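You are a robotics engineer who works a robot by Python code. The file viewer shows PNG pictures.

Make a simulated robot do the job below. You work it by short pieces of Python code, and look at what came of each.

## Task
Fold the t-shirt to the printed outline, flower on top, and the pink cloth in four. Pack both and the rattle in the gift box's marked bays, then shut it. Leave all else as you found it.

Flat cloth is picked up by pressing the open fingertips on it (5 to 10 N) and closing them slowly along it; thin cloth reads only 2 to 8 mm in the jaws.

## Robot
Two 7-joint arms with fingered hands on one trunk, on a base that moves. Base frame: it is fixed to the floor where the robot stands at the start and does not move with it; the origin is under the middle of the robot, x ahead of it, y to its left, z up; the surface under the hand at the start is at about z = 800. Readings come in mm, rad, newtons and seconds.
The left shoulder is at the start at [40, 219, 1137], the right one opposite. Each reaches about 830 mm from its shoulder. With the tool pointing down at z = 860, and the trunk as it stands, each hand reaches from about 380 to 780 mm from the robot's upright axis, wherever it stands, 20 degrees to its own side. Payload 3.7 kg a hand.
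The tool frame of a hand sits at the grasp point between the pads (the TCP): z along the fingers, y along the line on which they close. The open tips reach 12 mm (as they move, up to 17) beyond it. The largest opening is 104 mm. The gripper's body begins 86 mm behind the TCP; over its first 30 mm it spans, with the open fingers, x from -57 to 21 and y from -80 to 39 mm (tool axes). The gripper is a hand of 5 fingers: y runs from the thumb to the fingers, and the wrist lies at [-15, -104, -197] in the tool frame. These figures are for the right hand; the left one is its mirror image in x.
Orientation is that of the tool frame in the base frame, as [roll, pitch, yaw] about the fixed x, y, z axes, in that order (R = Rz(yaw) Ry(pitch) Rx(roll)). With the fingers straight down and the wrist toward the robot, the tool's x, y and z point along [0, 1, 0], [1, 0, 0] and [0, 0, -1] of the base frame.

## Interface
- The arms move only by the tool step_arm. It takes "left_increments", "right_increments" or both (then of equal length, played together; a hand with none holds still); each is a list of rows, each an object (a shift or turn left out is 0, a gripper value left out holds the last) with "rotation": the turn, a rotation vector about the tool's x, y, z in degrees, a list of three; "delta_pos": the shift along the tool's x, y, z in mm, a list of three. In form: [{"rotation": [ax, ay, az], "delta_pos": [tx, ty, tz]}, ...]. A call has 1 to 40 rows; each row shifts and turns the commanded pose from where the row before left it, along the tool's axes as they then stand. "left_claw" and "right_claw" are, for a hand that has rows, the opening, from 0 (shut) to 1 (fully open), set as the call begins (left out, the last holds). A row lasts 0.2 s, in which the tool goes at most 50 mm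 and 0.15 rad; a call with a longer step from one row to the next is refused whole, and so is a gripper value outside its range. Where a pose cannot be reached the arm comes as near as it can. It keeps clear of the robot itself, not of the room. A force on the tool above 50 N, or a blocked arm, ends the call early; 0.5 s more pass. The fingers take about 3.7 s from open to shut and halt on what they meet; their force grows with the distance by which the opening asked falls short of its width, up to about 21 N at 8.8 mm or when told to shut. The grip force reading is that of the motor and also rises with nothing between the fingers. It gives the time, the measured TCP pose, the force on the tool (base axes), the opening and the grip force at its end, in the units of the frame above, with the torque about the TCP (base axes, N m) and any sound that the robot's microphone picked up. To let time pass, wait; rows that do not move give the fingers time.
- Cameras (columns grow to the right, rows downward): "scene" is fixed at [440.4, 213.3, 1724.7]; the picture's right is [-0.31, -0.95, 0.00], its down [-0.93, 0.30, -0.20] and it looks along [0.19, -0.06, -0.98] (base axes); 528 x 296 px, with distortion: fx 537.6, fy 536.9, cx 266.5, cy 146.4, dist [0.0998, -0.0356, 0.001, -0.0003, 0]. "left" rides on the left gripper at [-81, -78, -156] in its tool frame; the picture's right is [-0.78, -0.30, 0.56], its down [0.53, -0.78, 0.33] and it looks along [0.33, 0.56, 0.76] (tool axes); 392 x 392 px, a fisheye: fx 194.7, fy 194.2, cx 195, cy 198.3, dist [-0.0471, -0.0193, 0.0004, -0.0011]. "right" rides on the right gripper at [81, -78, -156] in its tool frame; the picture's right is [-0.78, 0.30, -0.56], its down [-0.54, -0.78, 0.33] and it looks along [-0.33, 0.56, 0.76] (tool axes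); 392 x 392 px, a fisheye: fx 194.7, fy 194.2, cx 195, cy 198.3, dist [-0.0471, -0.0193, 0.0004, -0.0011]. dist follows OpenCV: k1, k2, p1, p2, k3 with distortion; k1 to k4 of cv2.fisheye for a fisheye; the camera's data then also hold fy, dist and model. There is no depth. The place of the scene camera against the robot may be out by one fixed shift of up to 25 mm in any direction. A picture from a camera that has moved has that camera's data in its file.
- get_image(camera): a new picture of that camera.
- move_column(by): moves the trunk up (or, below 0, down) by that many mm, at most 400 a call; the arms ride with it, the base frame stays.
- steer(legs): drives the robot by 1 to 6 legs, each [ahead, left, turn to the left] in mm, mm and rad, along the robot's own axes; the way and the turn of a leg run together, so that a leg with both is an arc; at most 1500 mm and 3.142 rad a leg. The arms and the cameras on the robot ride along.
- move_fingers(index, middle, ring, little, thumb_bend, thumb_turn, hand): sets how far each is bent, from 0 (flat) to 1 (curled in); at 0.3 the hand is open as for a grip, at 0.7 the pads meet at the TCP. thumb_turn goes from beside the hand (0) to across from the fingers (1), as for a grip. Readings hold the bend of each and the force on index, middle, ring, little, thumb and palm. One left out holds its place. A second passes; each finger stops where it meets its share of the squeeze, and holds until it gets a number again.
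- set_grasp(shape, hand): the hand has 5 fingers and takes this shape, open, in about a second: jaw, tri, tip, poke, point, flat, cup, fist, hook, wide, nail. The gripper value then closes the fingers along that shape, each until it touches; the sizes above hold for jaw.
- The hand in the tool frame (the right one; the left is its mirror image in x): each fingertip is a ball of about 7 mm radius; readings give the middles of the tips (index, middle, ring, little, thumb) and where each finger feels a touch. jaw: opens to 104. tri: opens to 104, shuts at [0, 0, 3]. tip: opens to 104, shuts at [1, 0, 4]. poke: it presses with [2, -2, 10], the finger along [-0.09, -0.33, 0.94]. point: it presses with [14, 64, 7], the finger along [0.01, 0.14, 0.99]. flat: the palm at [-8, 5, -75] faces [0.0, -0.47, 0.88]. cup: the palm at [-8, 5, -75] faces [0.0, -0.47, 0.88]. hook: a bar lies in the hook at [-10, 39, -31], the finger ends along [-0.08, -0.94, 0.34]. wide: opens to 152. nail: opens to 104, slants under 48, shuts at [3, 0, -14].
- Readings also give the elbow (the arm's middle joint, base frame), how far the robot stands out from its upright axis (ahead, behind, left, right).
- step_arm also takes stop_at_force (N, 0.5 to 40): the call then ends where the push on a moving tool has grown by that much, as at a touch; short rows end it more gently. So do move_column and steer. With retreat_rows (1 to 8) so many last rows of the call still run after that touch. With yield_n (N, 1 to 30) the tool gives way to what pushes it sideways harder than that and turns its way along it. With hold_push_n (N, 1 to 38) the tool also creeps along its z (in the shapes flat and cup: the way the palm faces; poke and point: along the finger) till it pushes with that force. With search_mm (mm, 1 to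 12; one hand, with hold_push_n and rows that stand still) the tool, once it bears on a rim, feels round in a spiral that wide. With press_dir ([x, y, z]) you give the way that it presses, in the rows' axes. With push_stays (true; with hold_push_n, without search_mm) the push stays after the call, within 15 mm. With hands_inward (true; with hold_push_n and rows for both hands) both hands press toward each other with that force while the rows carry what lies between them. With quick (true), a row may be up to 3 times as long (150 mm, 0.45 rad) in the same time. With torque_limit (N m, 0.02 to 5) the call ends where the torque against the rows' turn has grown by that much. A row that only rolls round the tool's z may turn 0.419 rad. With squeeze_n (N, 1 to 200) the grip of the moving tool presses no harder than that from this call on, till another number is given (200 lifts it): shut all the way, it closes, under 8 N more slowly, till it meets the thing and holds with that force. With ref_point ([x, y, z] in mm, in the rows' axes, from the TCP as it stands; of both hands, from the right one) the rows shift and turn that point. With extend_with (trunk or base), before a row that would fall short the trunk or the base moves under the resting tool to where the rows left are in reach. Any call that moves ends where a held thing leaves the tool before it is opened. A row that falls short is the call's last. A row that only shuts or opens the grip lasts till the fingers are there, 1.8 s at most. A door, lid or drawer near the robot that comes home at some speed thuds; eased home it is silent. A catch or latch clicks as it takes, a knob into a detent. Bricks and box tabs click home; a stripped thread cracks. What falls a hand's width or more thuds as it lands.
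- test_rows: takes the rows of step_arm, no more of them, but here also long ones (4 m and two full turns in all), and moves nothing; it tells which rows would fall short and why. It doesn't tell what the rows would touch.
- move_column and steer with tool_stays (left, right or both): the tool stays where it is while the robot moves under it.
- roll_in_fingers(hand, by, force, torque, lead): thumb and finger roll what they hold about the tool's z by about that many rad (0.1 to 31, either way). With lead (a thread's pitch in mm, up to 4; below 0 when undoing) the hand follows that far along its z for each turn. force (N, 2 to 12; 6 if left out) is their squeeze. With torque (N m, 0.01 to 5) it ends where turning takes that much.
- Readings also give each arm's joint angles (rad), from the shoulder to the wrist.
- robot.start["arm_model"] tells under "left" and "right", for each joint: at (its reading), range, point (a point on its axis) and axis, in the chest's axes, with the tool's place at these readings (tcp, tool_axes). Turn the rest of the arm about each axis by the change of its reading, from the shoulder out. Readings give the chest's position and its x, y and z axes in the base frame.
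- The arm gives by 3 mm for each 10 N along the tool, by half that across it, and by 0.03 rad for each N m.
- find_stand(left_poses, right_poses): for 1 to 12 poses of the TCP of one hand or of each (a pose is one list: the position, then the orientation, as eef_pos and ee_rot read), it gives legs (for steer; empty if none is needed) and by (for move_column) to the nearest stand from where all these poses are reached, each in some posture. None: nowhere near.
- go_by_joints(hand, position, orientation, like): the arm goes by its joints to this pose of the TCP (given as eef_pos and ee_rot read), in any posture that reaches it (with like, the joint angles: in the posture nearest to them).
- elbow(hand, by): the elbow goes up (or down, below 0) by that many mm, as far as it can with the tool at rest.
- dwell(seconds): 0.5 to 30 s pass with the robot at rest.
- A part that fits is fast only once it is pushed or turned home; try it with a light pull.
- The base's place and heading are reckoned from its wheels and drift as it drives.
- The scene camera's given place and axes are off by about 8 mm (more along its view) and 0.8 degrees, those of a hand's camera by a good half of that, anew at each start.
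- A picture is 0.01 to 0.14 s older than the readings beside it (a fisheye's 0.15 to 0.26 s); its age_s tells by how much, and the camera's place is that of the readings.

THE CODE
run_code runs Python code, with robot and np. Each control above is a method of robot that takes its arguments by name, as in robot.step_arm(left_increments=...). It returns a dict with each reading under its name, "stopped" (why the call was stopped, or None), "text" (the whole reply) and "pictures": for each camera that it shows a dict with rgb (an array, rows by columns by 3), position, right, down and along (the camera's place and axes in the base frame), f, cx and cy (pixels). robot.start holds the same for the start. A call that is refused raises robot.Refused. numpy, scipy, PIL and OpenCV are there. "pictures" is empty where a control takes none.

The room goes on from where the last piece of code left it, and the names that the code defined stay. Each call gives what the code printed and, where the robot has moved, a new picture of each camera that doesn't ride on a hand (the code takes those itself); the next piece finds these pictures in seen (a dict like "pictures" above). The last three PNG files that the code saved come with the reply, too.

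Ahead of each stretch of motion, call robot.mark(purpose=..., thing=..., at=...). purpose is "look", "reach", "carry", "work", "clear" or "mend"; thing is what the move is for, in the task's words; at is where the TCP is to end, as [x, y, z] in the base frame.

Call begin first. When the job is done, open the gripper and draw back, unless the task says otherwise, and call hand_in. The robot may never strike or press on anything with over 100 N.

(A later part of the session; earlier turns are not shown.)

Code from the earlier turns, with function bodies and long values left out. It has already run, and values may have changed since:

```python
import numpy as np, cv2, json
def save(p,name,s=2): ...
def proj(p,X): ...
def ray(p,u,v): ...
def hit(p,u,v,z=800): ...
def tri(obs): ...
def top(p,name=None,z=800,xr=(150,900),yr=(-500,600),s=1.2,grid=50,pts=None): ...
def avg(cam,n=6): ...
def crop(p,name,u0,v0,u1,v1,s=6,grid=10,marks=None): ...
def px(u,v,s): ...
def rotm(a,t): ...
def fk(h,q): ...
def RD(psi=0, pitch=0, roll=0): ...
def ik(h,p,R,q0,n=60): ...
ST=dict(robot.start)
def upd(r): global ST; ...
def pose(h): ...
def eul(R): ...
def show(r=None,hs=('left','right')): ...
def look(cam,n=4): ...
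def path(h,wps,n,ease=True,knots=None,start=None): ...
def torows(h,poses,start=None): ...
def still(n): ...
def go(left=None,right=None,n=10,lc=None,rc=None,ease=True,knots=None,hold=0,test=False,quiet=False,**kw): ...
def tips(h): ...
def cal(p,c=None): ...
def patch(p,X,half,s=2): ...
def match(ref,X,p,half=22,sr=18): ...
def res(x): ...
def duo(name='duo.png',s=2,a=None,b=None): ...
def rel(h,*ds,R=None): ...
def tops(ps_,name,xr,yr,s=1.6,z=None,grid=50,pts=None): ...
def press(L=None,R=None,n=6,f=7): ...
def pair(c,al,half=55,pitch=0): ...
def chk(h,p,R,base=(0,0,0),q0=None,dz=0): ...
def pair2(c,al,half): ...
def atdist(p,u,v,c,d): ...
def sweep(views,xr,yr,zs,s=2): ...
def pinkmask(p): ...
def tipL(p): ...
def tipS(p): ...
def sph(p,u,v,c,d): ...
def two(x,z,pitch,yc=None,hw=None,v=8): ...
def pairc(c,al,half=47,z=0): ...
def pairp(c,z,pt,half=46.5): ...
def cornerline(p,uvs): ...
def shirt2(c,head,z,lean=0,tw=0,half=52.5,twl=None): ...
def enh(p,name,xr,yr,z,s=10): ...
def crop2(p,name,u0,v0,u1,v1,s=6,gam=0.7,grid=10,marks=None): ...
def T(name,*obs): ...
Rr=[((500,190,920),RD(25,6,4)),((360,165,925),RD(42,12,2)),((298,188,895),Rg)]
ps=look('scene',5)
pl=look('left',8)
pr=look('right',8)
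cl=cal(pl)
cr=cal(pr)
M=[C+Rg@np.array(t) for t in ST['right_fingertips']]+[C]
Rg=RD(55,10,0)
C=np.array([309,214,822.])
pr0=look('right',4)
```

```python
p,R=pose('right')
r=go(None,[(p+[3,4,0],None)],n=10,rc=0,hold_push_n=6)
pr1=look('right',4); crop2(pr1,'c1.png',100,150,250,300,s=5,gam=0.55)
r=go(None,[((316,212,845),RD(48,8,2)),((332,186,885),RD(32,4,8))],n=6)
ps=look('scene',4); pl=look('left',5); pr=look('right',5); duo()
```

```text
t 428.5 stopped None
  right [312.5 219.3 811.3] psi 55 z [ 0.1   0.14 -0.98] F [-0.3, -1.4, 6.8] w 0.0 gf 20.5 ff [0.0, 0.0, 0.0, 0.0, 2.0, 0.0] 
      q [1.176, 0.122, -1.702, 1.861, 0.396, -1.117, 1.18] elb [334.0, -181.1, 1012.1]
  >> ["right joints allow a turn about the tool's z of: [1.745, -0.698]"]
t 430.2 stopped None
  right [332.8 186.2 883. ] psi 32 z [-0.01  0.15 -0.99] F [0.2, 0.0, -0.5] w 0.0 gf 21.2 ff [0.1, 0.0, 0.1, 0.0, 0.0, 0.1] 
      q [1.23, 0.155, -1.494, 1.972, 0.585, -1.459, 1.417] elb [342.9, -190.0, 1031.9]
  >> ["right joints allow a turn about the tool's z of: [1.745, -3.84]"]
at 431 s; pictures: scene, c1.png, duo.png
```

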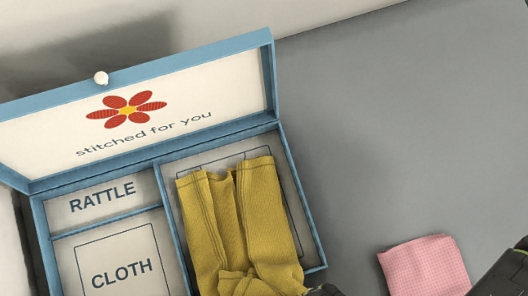

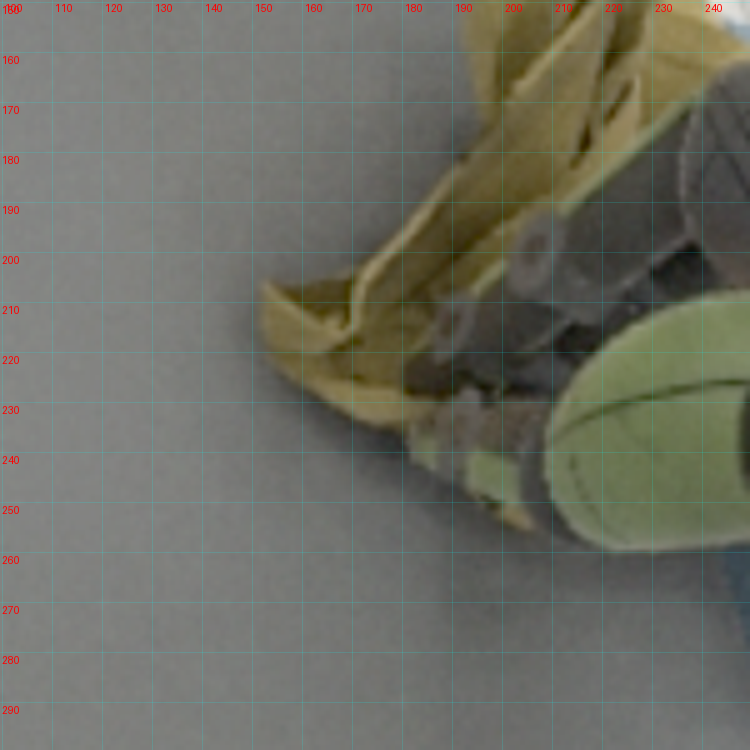

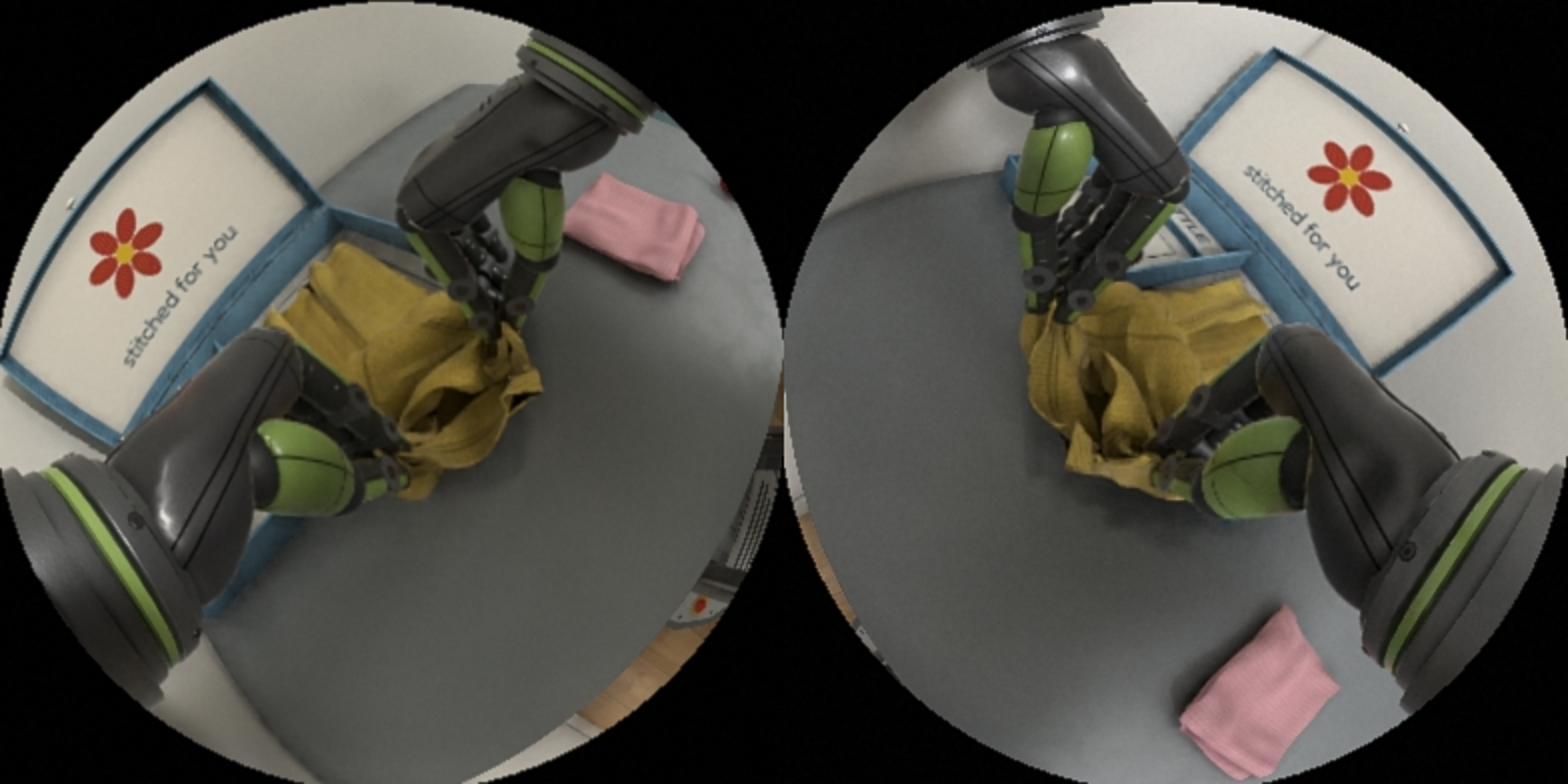

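```python
robot.mark(purpose='mend',thing='t-shirt',at=[588,278,846])
L=[((365,283,962),RD(-28,2,-9)),((430,280,994),RD(-28,4,-8))]
Rr=[((370,173,945),RD(32,4,6)),((430,165,972),RD(32,6,4))]
go(L+[((588,278,846),RD(-28,10,-5))],Rr+[((568,165,842),RD(35,12,0))],n=14,test=True)
r=go(L,Rr,n=8)
ps=look('scene',5); pl=look('left',6); pr=look('right',6); duo()
crop2(ps,'c1.png',145,135,330,296,s=5,grid=20)
```

```text
TEST every row is in reach
left fingertips at the last pose, as now bent (base frame): [[591.0, 269.0, 844.0], [597.0, 286.0, 843.0], [601.0, 302.0, 845.0], [609.0, 316.0, 856.0], [583.0, 280.0, 842.0]]
right fingertips at the last pose, as now bent (base frame): [[568.0, 175.0, 837.0], [576.0, 156.0, 838.0], [583.0, 142.0, 840.0], [591.0, 130.0, 853.0], [564.0, 162.0, 837.0]]
t 433.7 stopped None
  left [429.5 279.8 994.5] psi -28 z [-0.   -0.16 -0.99] F [0.4, -0.3, -0.3] w 0.0 gf 21.3 ff [0.0, 0.0, 0.0, 0.0, 0.0, 0.0] 
      q [0.838, 0.628, -0.276, 1.831, 1.182, -1.672, 0.026] elb [142.8, 434.1, 976.0]
  right [430.1 165.2 971.7] psi 32 z [ 0.05  0.11 -0.99] F [0.2, 0.2, -0.5] w 0.0 gf 20.8 ff [0.0, 0.0, 0.0, 0.1, 0.0, 0.0] 
      q [1.414, 0.229, -1.33, 1.803, 0.815, -1.419, 1.141] elb [358.1, -212.0, 1091.8]
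  >> ["left joints allow a turn about the tool's z of: [2.793, -3.316]", "right joints allow a turn about the tool's z of: [2.094, -2.618]"]
at 434 s; pictures: scene, duo.png, c1.png
```

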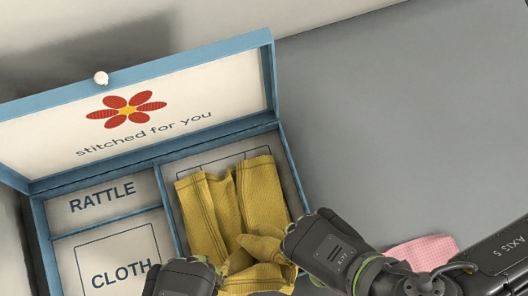

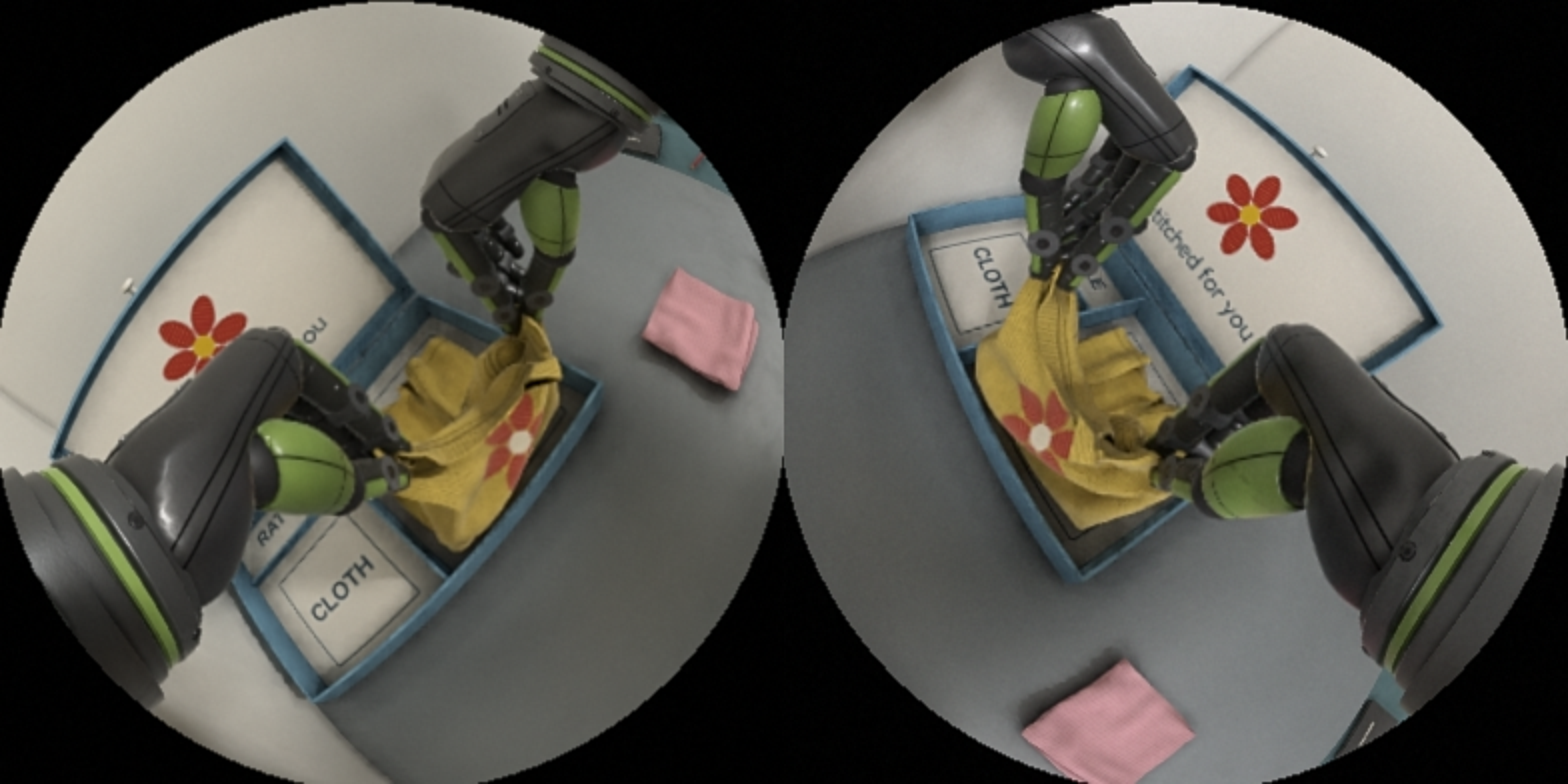

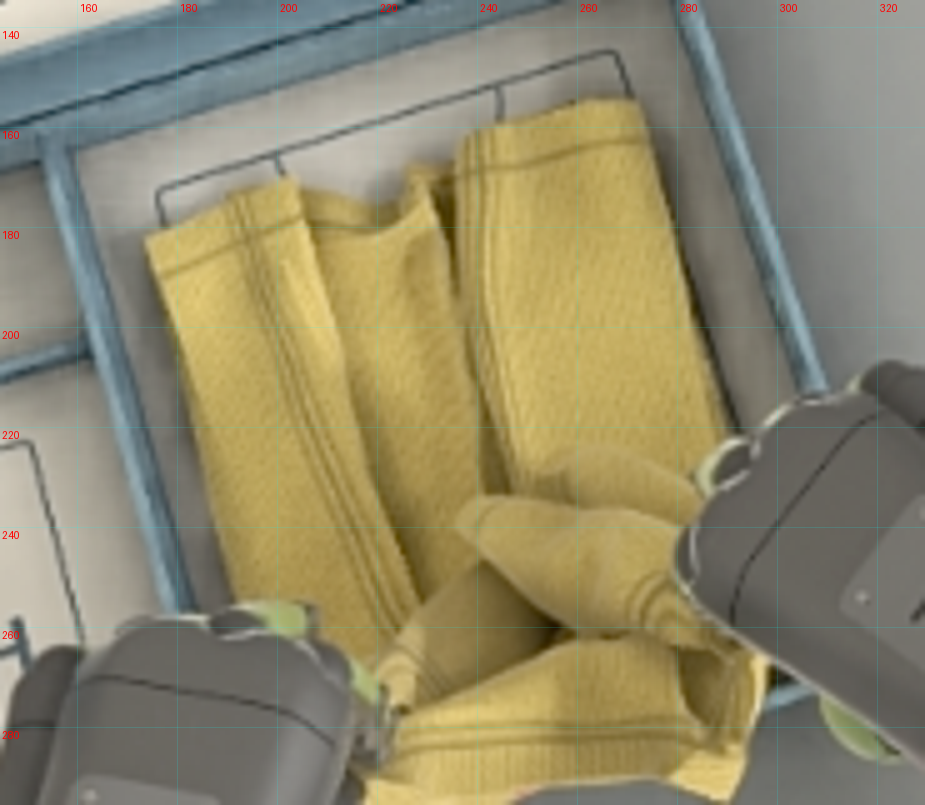

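```python
L=[((518,279,958),RD(-28,6,-7)),((574,278,893),RD(-28,9,-6)),((590,278,853),RD(-28,10,-5))]
Rr=[((508,166,940),RD(33,8,3)),((558,166,884),RD(34,11,1)),((572,166,848),RD(35,12,0))]
r=go(L,Rr,n=11)
ps=look('scene',5); pl=look('left',8); pr=look('right',8); duo()
crop2(ps,'c1.png',145,135,330,296,s=5,grid=20)
```

```text
t 436.7 stopped None
  left [590.5 278.8 852.6] psi -28 z [ 0.11 -0.16 -0.98] F [0.3, -0.3, -0.2] w 0.0 gf 21.2 ff [0.1, 0.1, 0.1, 0.0, 0.0, 0.0] 
      q [0.897, 0.356, -0.417, 1.086, 1.016, -1.152, -0.482] elb [196.1, 363.1, 963.2]
  right [572.2 166.2 847. ] psi 35 z [ 0.17  0.12 -0.98] F [0.6, 0.1, 0.1] w 0.0 gf 20.3 ff [0.0, 0.0, 0.1, 0.1, 0.1, 0.1] 
      q [1.243, 0.185, -1.44, 1.265, 0.63, -0.878, 0.864] elb [344.9, -199.9, 1035.8]
  >> ["left joints allow a turn about the tool's z of: [0.524, -2.269]", "right joints allow a turn about the tool's z of: [1.396, -1.222]"]
at 437 s; pictures: scene, duo.png, c1.png
```

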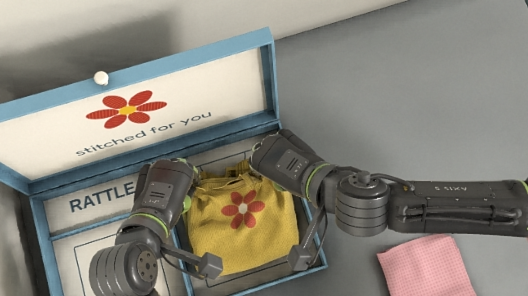

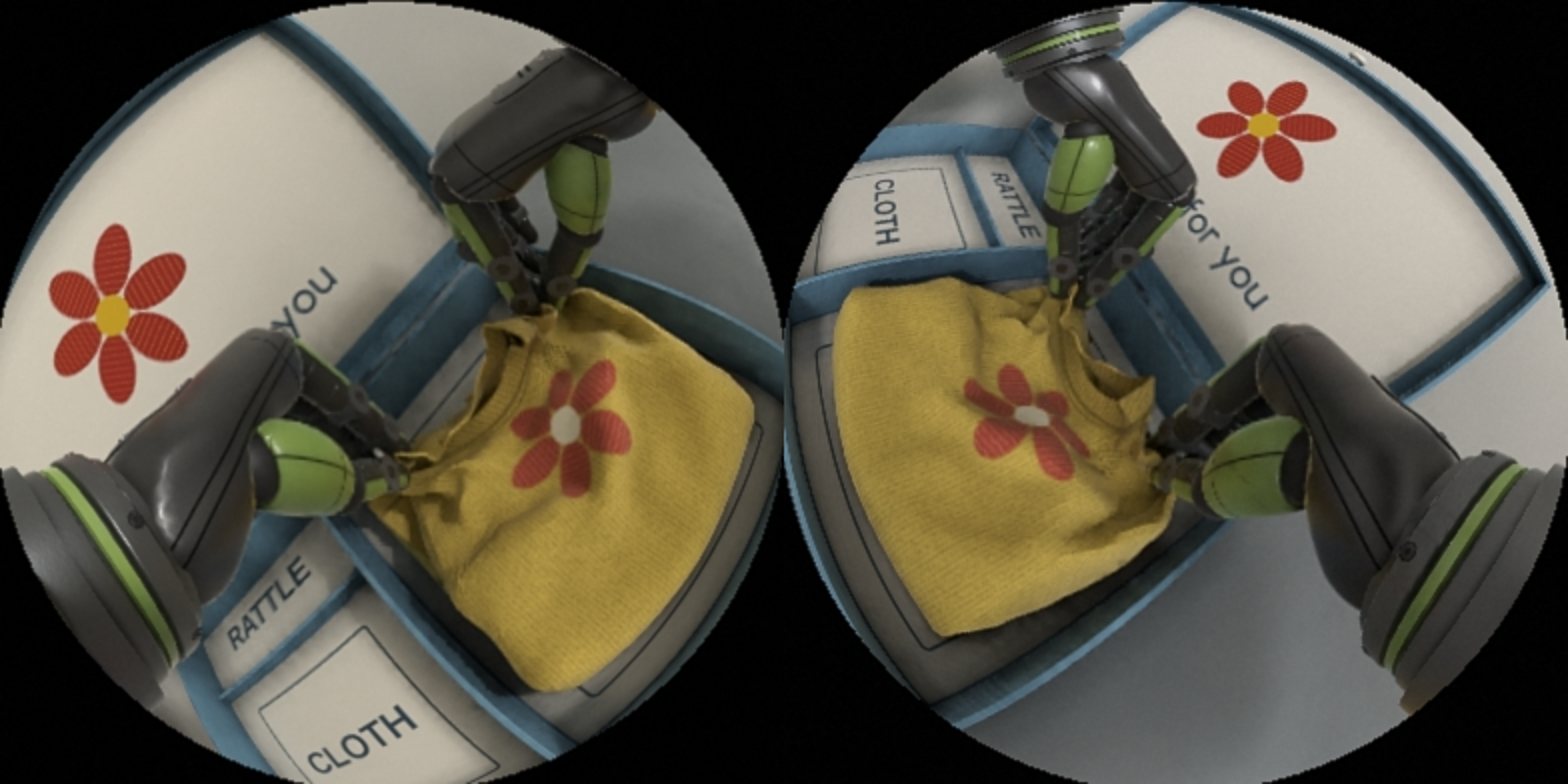

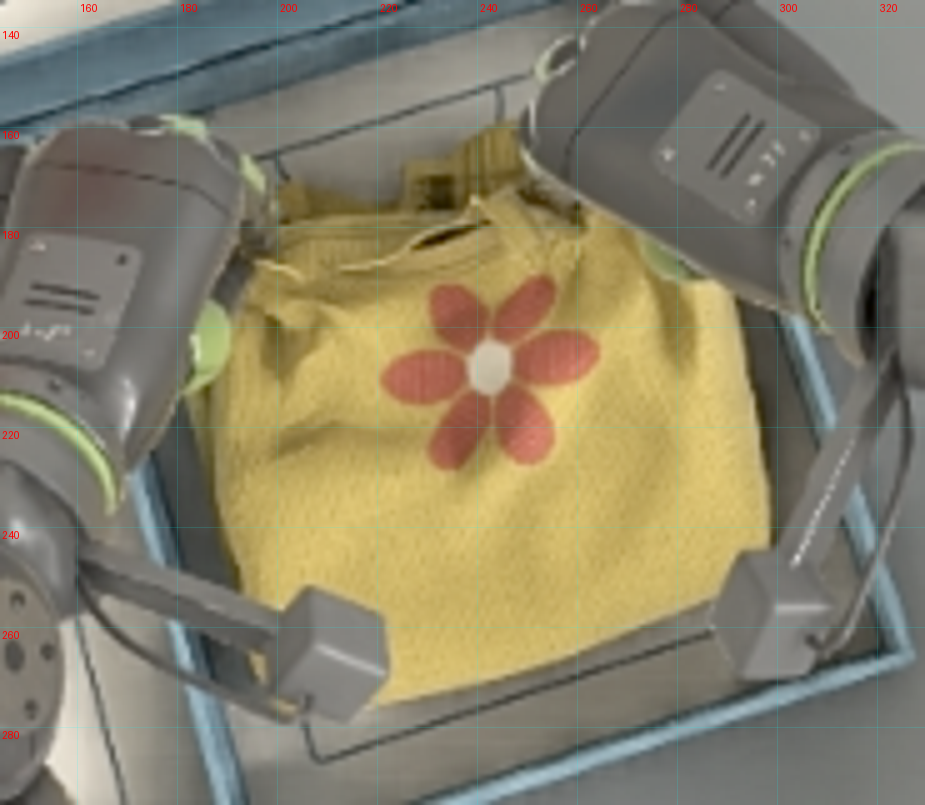

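```python
cl=cal(pl); cr=cal(pr); cs=cal(ps)
T('flower',(cs,242,208),(cl,283,212),(cr,123,208))
T('collarR tip',(cs,240,174),(cl,241,163),(cr,184,189))
for z in (820,835,850): print(z,'right edge',[hit(cs,*uv,z).round(0)[:2].tolist() for uv in[(289,192),(295,215),(298.5,240)]],'left',[hit(cs,*uv,z).round(0)[:2].tolist() for uv in[(183,215),(188,238),(195,265)]],'fold',[hit(cs,*uv,z).round(0)[:2].tolist() for uv in[(220,275),(285,255)]])
crop2(pl,'c2.png',175,130,390,355,s=4); crop2(pr,'c3.png',10,125,215,330,s=4)
```

```text
flower [529. 218. 836.] [[2.4, 0.1], [1.1, 6.0], [4.9, -2.9]]
collarR tip [578. 205. 867.] [[2.0, -0.0], [1.0, 5.1], [3.9, -2.6]]
820 right edge [[533.0, 141.0], [494.0, 144.0], [454.0, 152.0]] left [[552.0, 317.0], [514.0, 320.0], [470.0, 322.0]] fold [[443.0, 288.0], [439.0, 180.0]]
835 right edge [[531.0, 142.0], [493.0, 145.0], [454.0, 153.0]] left [[551.0, 315.0], [513.0, 318.0], [470.0, 320.0]] fold [[443.0, 287.0], [439.0, 181.0]]
850 right edge [[530.0, 143.0], [492.0, 146.0], [454.0, 153.0]] left [[549.0, 313.0], [512.0, 316.0], [469.0, 318.0]] fold [[443.0, 286.0], [439.0, 181.0]]
at 437 s; pictures: c2.png, c3.png
```

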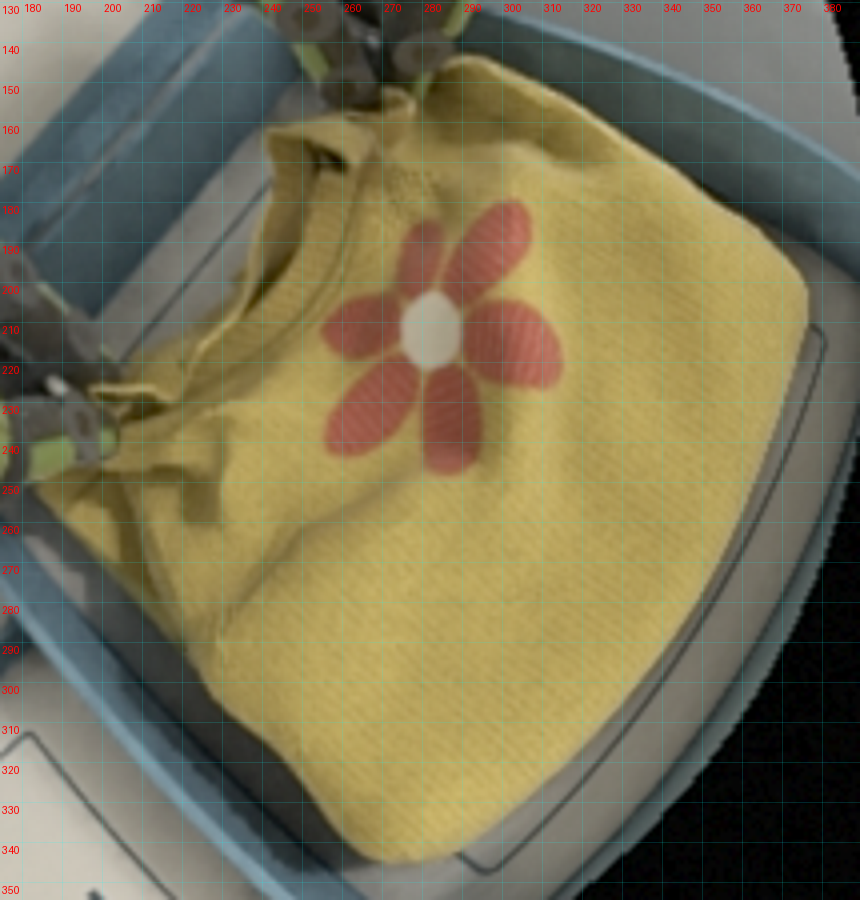

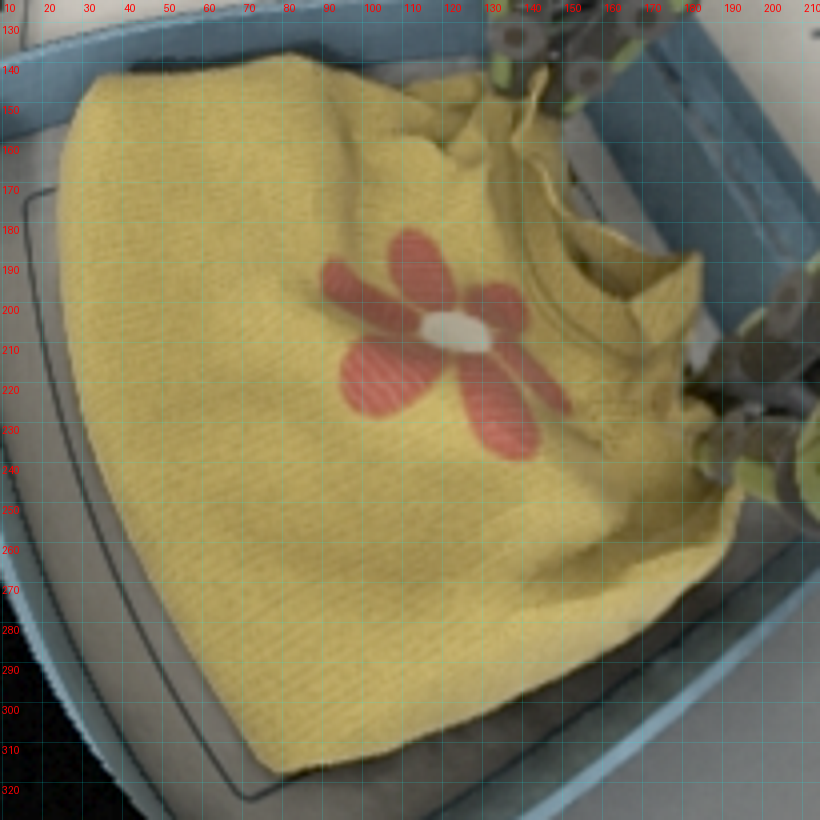

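```python
pl=look('left',1); pr=look('right',1); ps=look('scene',1)
print(type(pl))
import inspect
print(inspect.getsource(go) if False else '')
for h in ('left','right'):
    print(h,pose(h)[0],tips(h))
duo()
crop2(ps,'c1.png',145,135,330,296,s=5,grid=20)
print(ST.keys())
```

```text
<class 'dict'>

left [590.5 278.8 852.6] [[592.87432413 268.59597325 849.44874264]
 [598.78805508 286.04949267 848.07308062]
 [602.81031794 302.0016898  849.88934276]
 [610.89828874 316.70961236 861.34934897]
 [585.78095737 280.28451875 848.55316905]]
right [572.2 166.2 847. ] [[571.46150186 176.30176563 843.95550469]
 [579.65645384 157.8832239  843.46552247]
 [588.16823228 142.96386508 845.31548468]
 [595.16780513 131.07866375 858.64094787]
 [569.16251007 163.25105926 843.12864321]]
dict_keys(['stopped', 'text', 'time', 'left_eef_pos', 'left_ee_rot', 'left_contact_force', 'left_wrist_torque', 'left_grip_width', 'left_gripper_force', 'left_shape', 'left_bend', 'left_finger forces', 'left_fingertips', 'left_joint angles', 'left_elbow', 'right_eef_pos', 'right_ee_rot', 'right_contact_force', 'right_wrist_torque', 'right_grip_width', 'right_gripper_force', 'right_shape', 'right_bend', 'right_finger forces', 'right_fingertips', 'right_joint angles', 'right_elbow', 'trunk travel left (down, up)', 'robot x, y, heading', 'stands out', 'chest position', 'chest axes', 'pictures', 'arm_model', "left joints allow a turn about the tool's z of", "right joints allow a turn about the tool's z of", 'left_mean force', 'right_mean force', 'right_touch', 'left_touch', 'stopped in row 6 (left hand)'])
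at 437 s; pictures: duo.png, c1.png
```

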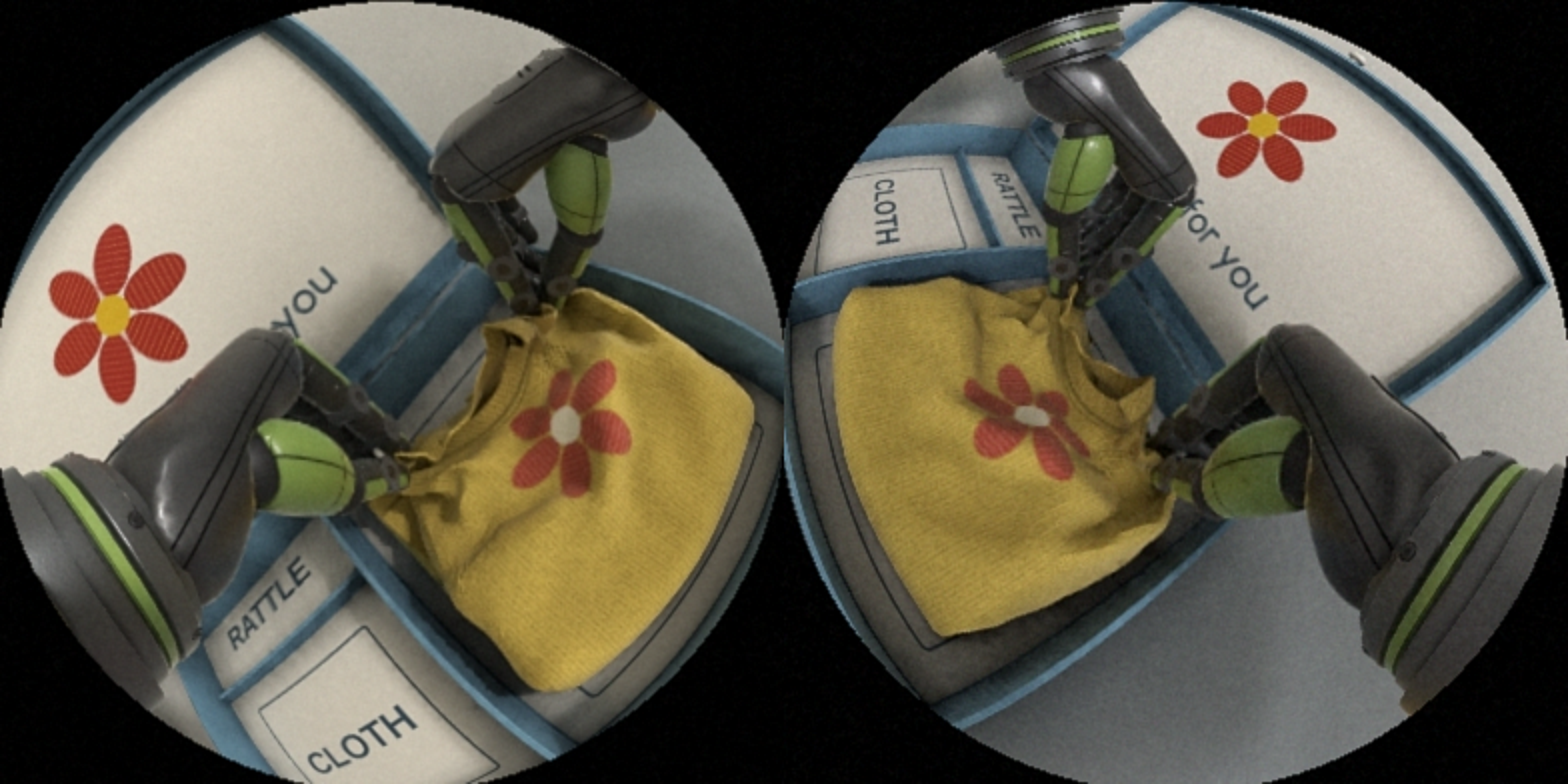

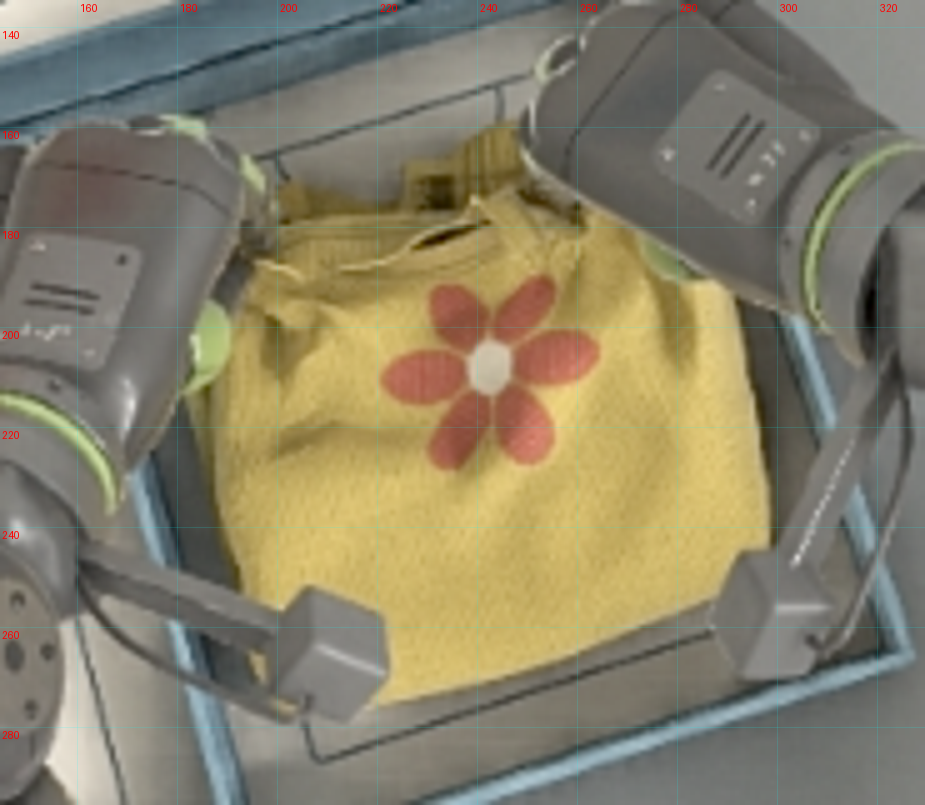

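```python
import inspect
robot.mark(purpose='work',thing='t-shirt',at=[607,279,846])
r=go(left=[((607,279,847),None)],right=[((591,170,843),None)],n=6,stop_at_force=6)
pl=look('left',2); pr=look('right',2); ps=look('scene',2)
duo()
crop2(ps,'c1.png',145,135,330,296,s=5,grid=20)
```

```text
t 438.4 stopped None
  left [607.7 279.  847.2] psi -28 z [ 0.11 -0.16 -0.98] F [0.1, -0.2, -0.1] w 0.0 gf 21.3 ff [0.0, 0.0, 0.0, 0.0, 0.1, 0.0] 
      q [0.953, 0.316, -0.422, 0.953, 1.023, -1.119, -0.548] elb [210.0, 352.9, 974.0]
  right [591.4 169.7 843.4] psi 35 z [ 0.17  0.12 -0.98] F [0.4, 0.1, -0.2] w 0.0 gf 20.6 ff [0.1, 0.1, 0.0, 0.0, 0.1, 0.0] 
      q [1.248, 0.143, -1.435, 1.148, 0.674, -0.824, 0.794] elb [344.9, -186.9, 1037.9]
  >> ["left joints allow a turn about the tool's z of: [0.349, -2.094]", "right joints allow a turn about the tool's z of: [1.222, -0.349]"]
at 439 s; pictures: scene, duo.png, c1.png
```

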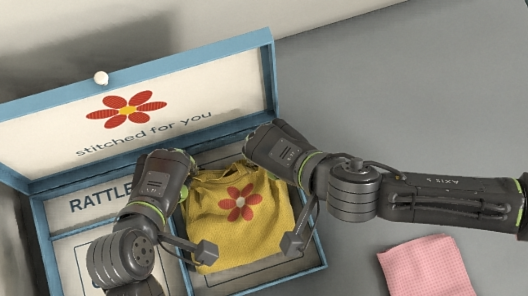

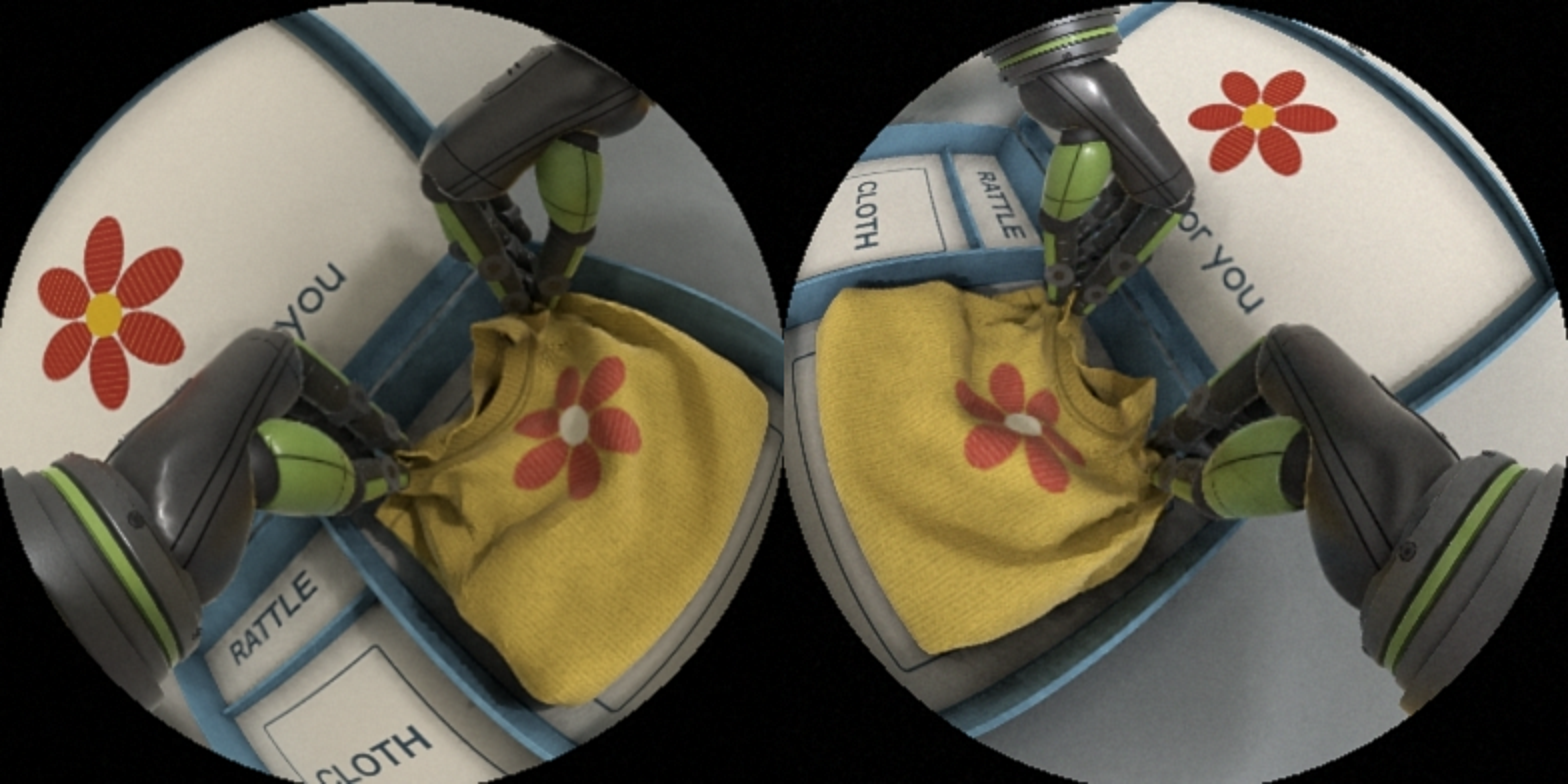

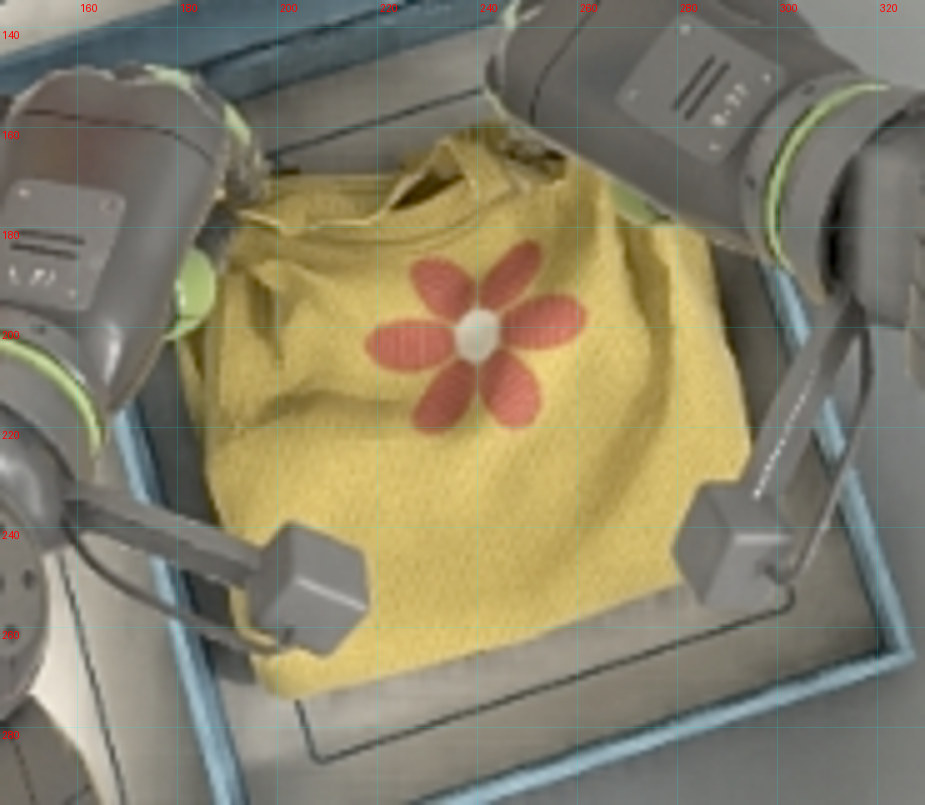

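```python
robot.mark(purpose='clear',thing='t-shirt',at=[590,290,910])
r=go(left=[((604,280,850),None)],right=[((589,168,846),None)],n=5,lc=0.25,rc=0.25,stop_at_force=5)
r=go(left=[((600,282,875),None),((588,292,915),None)],right=[((586,165,872),None),((574,150,915),None)],n=7,stop_at_force=5)
pl=look('left',3); pr=look('right',3); ps=look('scene',3)
duo()
crop2(ps,'c1.png',145,135,330,296,s=5,grid=20)
```

```text
t 440.8 stopped None
  left [604.2 280.1 849.7] psi -28 z [ 0.11 -0.16 -0.98] F [0.0, -0.3, -0.1] w 25.8 gf 0.1 ff [0.0, 0.1, 0.0, 0.1, 0.0, 0.0] 
      q [0.942, 0.325, -0.421, 0.981, 1.021, -1.129, -0.534] elb [206.9, 356.1, 971.9]
  right [589.3 168.6 845.9] psi 35 z [ 0.17  0.12 -0.98] F [0.5, 0.1, -0.2] w 26.9 gf 0.1 ff [0.0, 0.0, 0.0, 0.0, 0.1, 0.0] 
      q [1.25, 0.152, -1.431, 1.169, 0.67, -0.834, 0.801] elb [345.0, -188.9, 1038.0]
  >> ["left joints allow a turn about the tool's z of: [0.524, -2.094]", "right joints allow a turn about the tool's z of: [1.396, -1.047]"]
t 444.3 stopped None
  left [587.  292.4 915.7] psi -28 z [ 0.11 -0.16 -0.98] F [0.3, -0.3, -0.4] w 25.8 gf 0.1 ff [0.0, 0.0, 0.0, 0.0, 0.0, 0.0] 
      q [0.983, 0.396, -0.4, 1.145, 1.031, -1.276, -0.417] elb [204.0, 376.9, 986.9]
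  right [573.4 149.9 915.5] psi 35 z [ 0.17  0.12 -0.98] F [0.5, 0.0, -0.3] w 26.9 gf 0.2 ff [0.0, 0.1, 0.1, 0.0, 0.1, 0.1] 
      q [1.347, 0.251, -1.393, 1.377, 0.747, -0.986, 0.82] elb [354.2, -219.0, 1069.8]
  >> ["left joints allow a turn about the tool's z of: [0.698, -2.269]", "right joints allow a turn about the tool's z of: [1.571, -1.396]"]
at 444 s; pictures: scene, duo.png, c1.png
```

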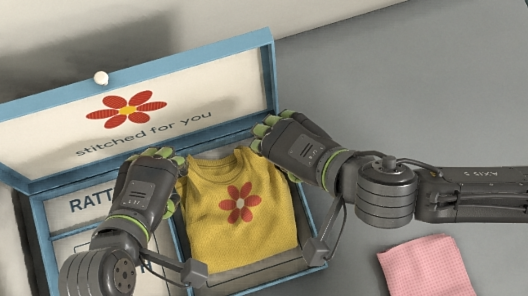

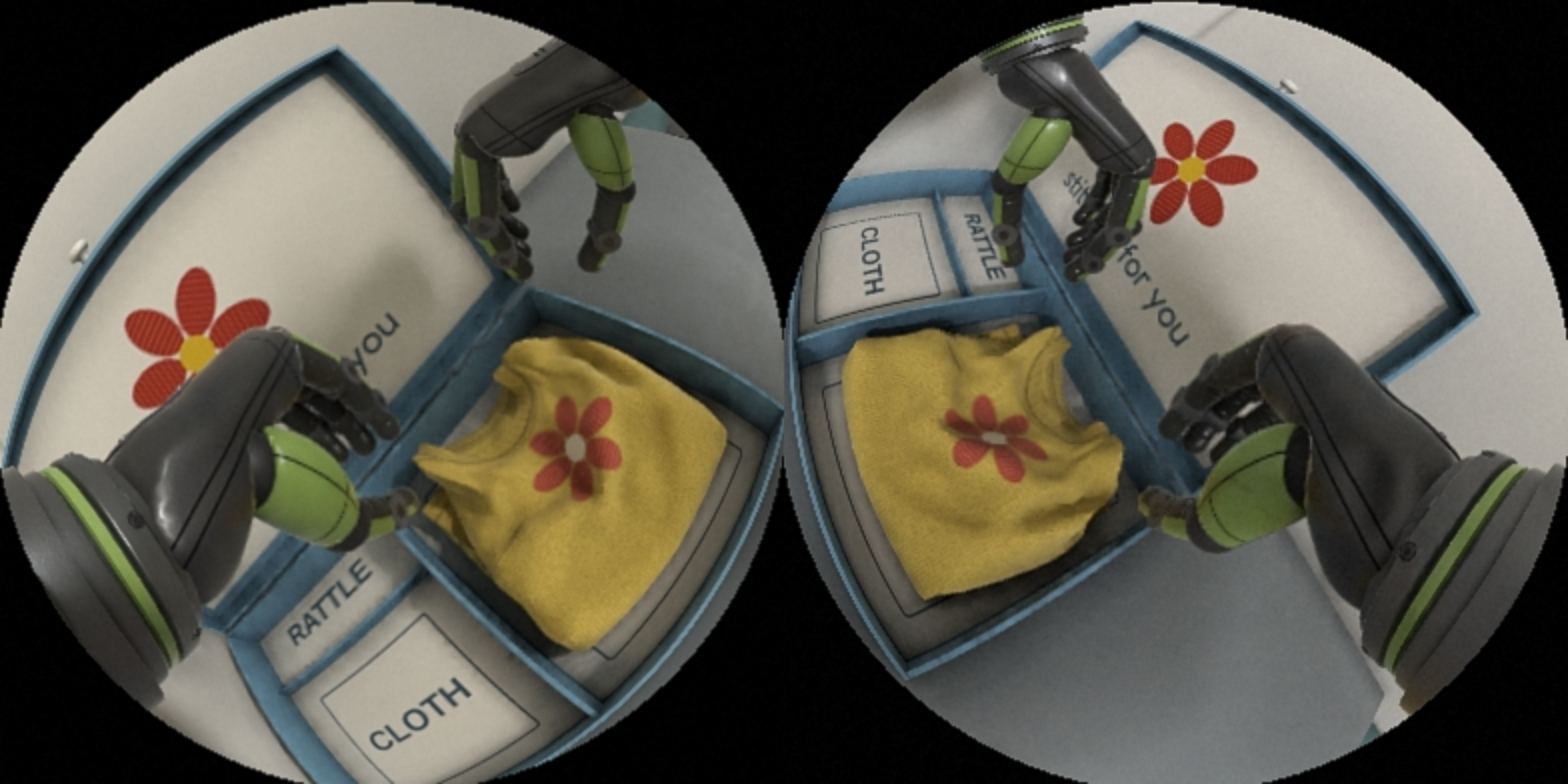

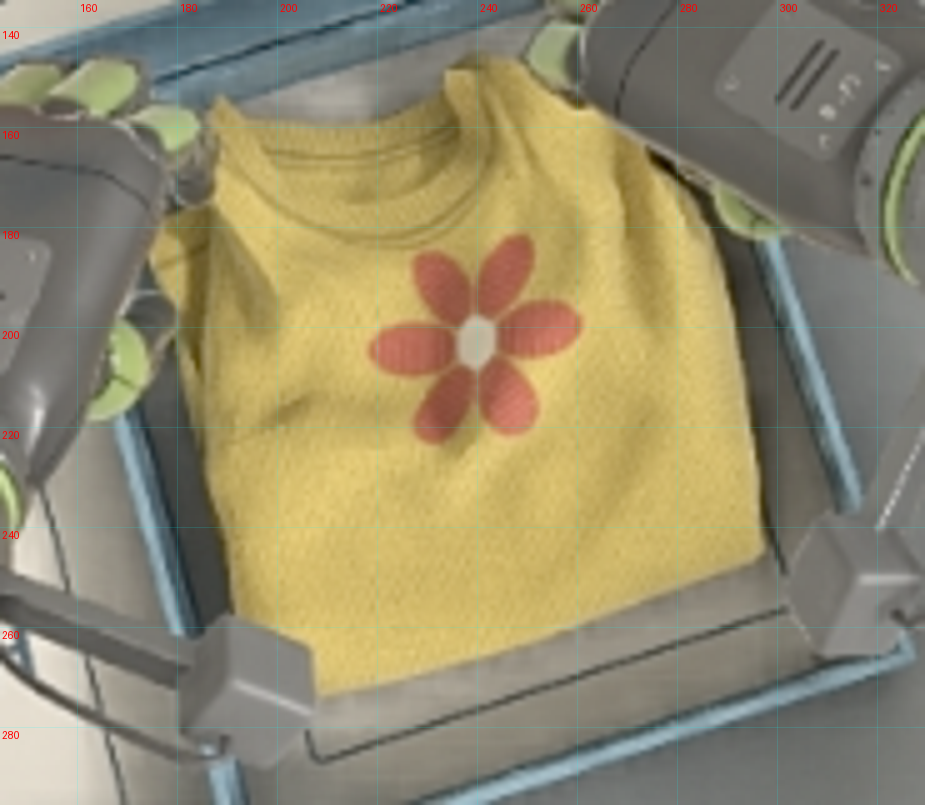

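```python
crop2(pl,'c2.png',195,150,385,345,s=5,grid=20)
crop2(pr,'c3.png',5,140,195,335,s=5,grid=20)
tops([ps],'t1.png',(380,680),(100,360),s=3.2,z=830,grid=20)
```

```text
at 444 s; pictures: c2.png, c3.png, t1.png
```

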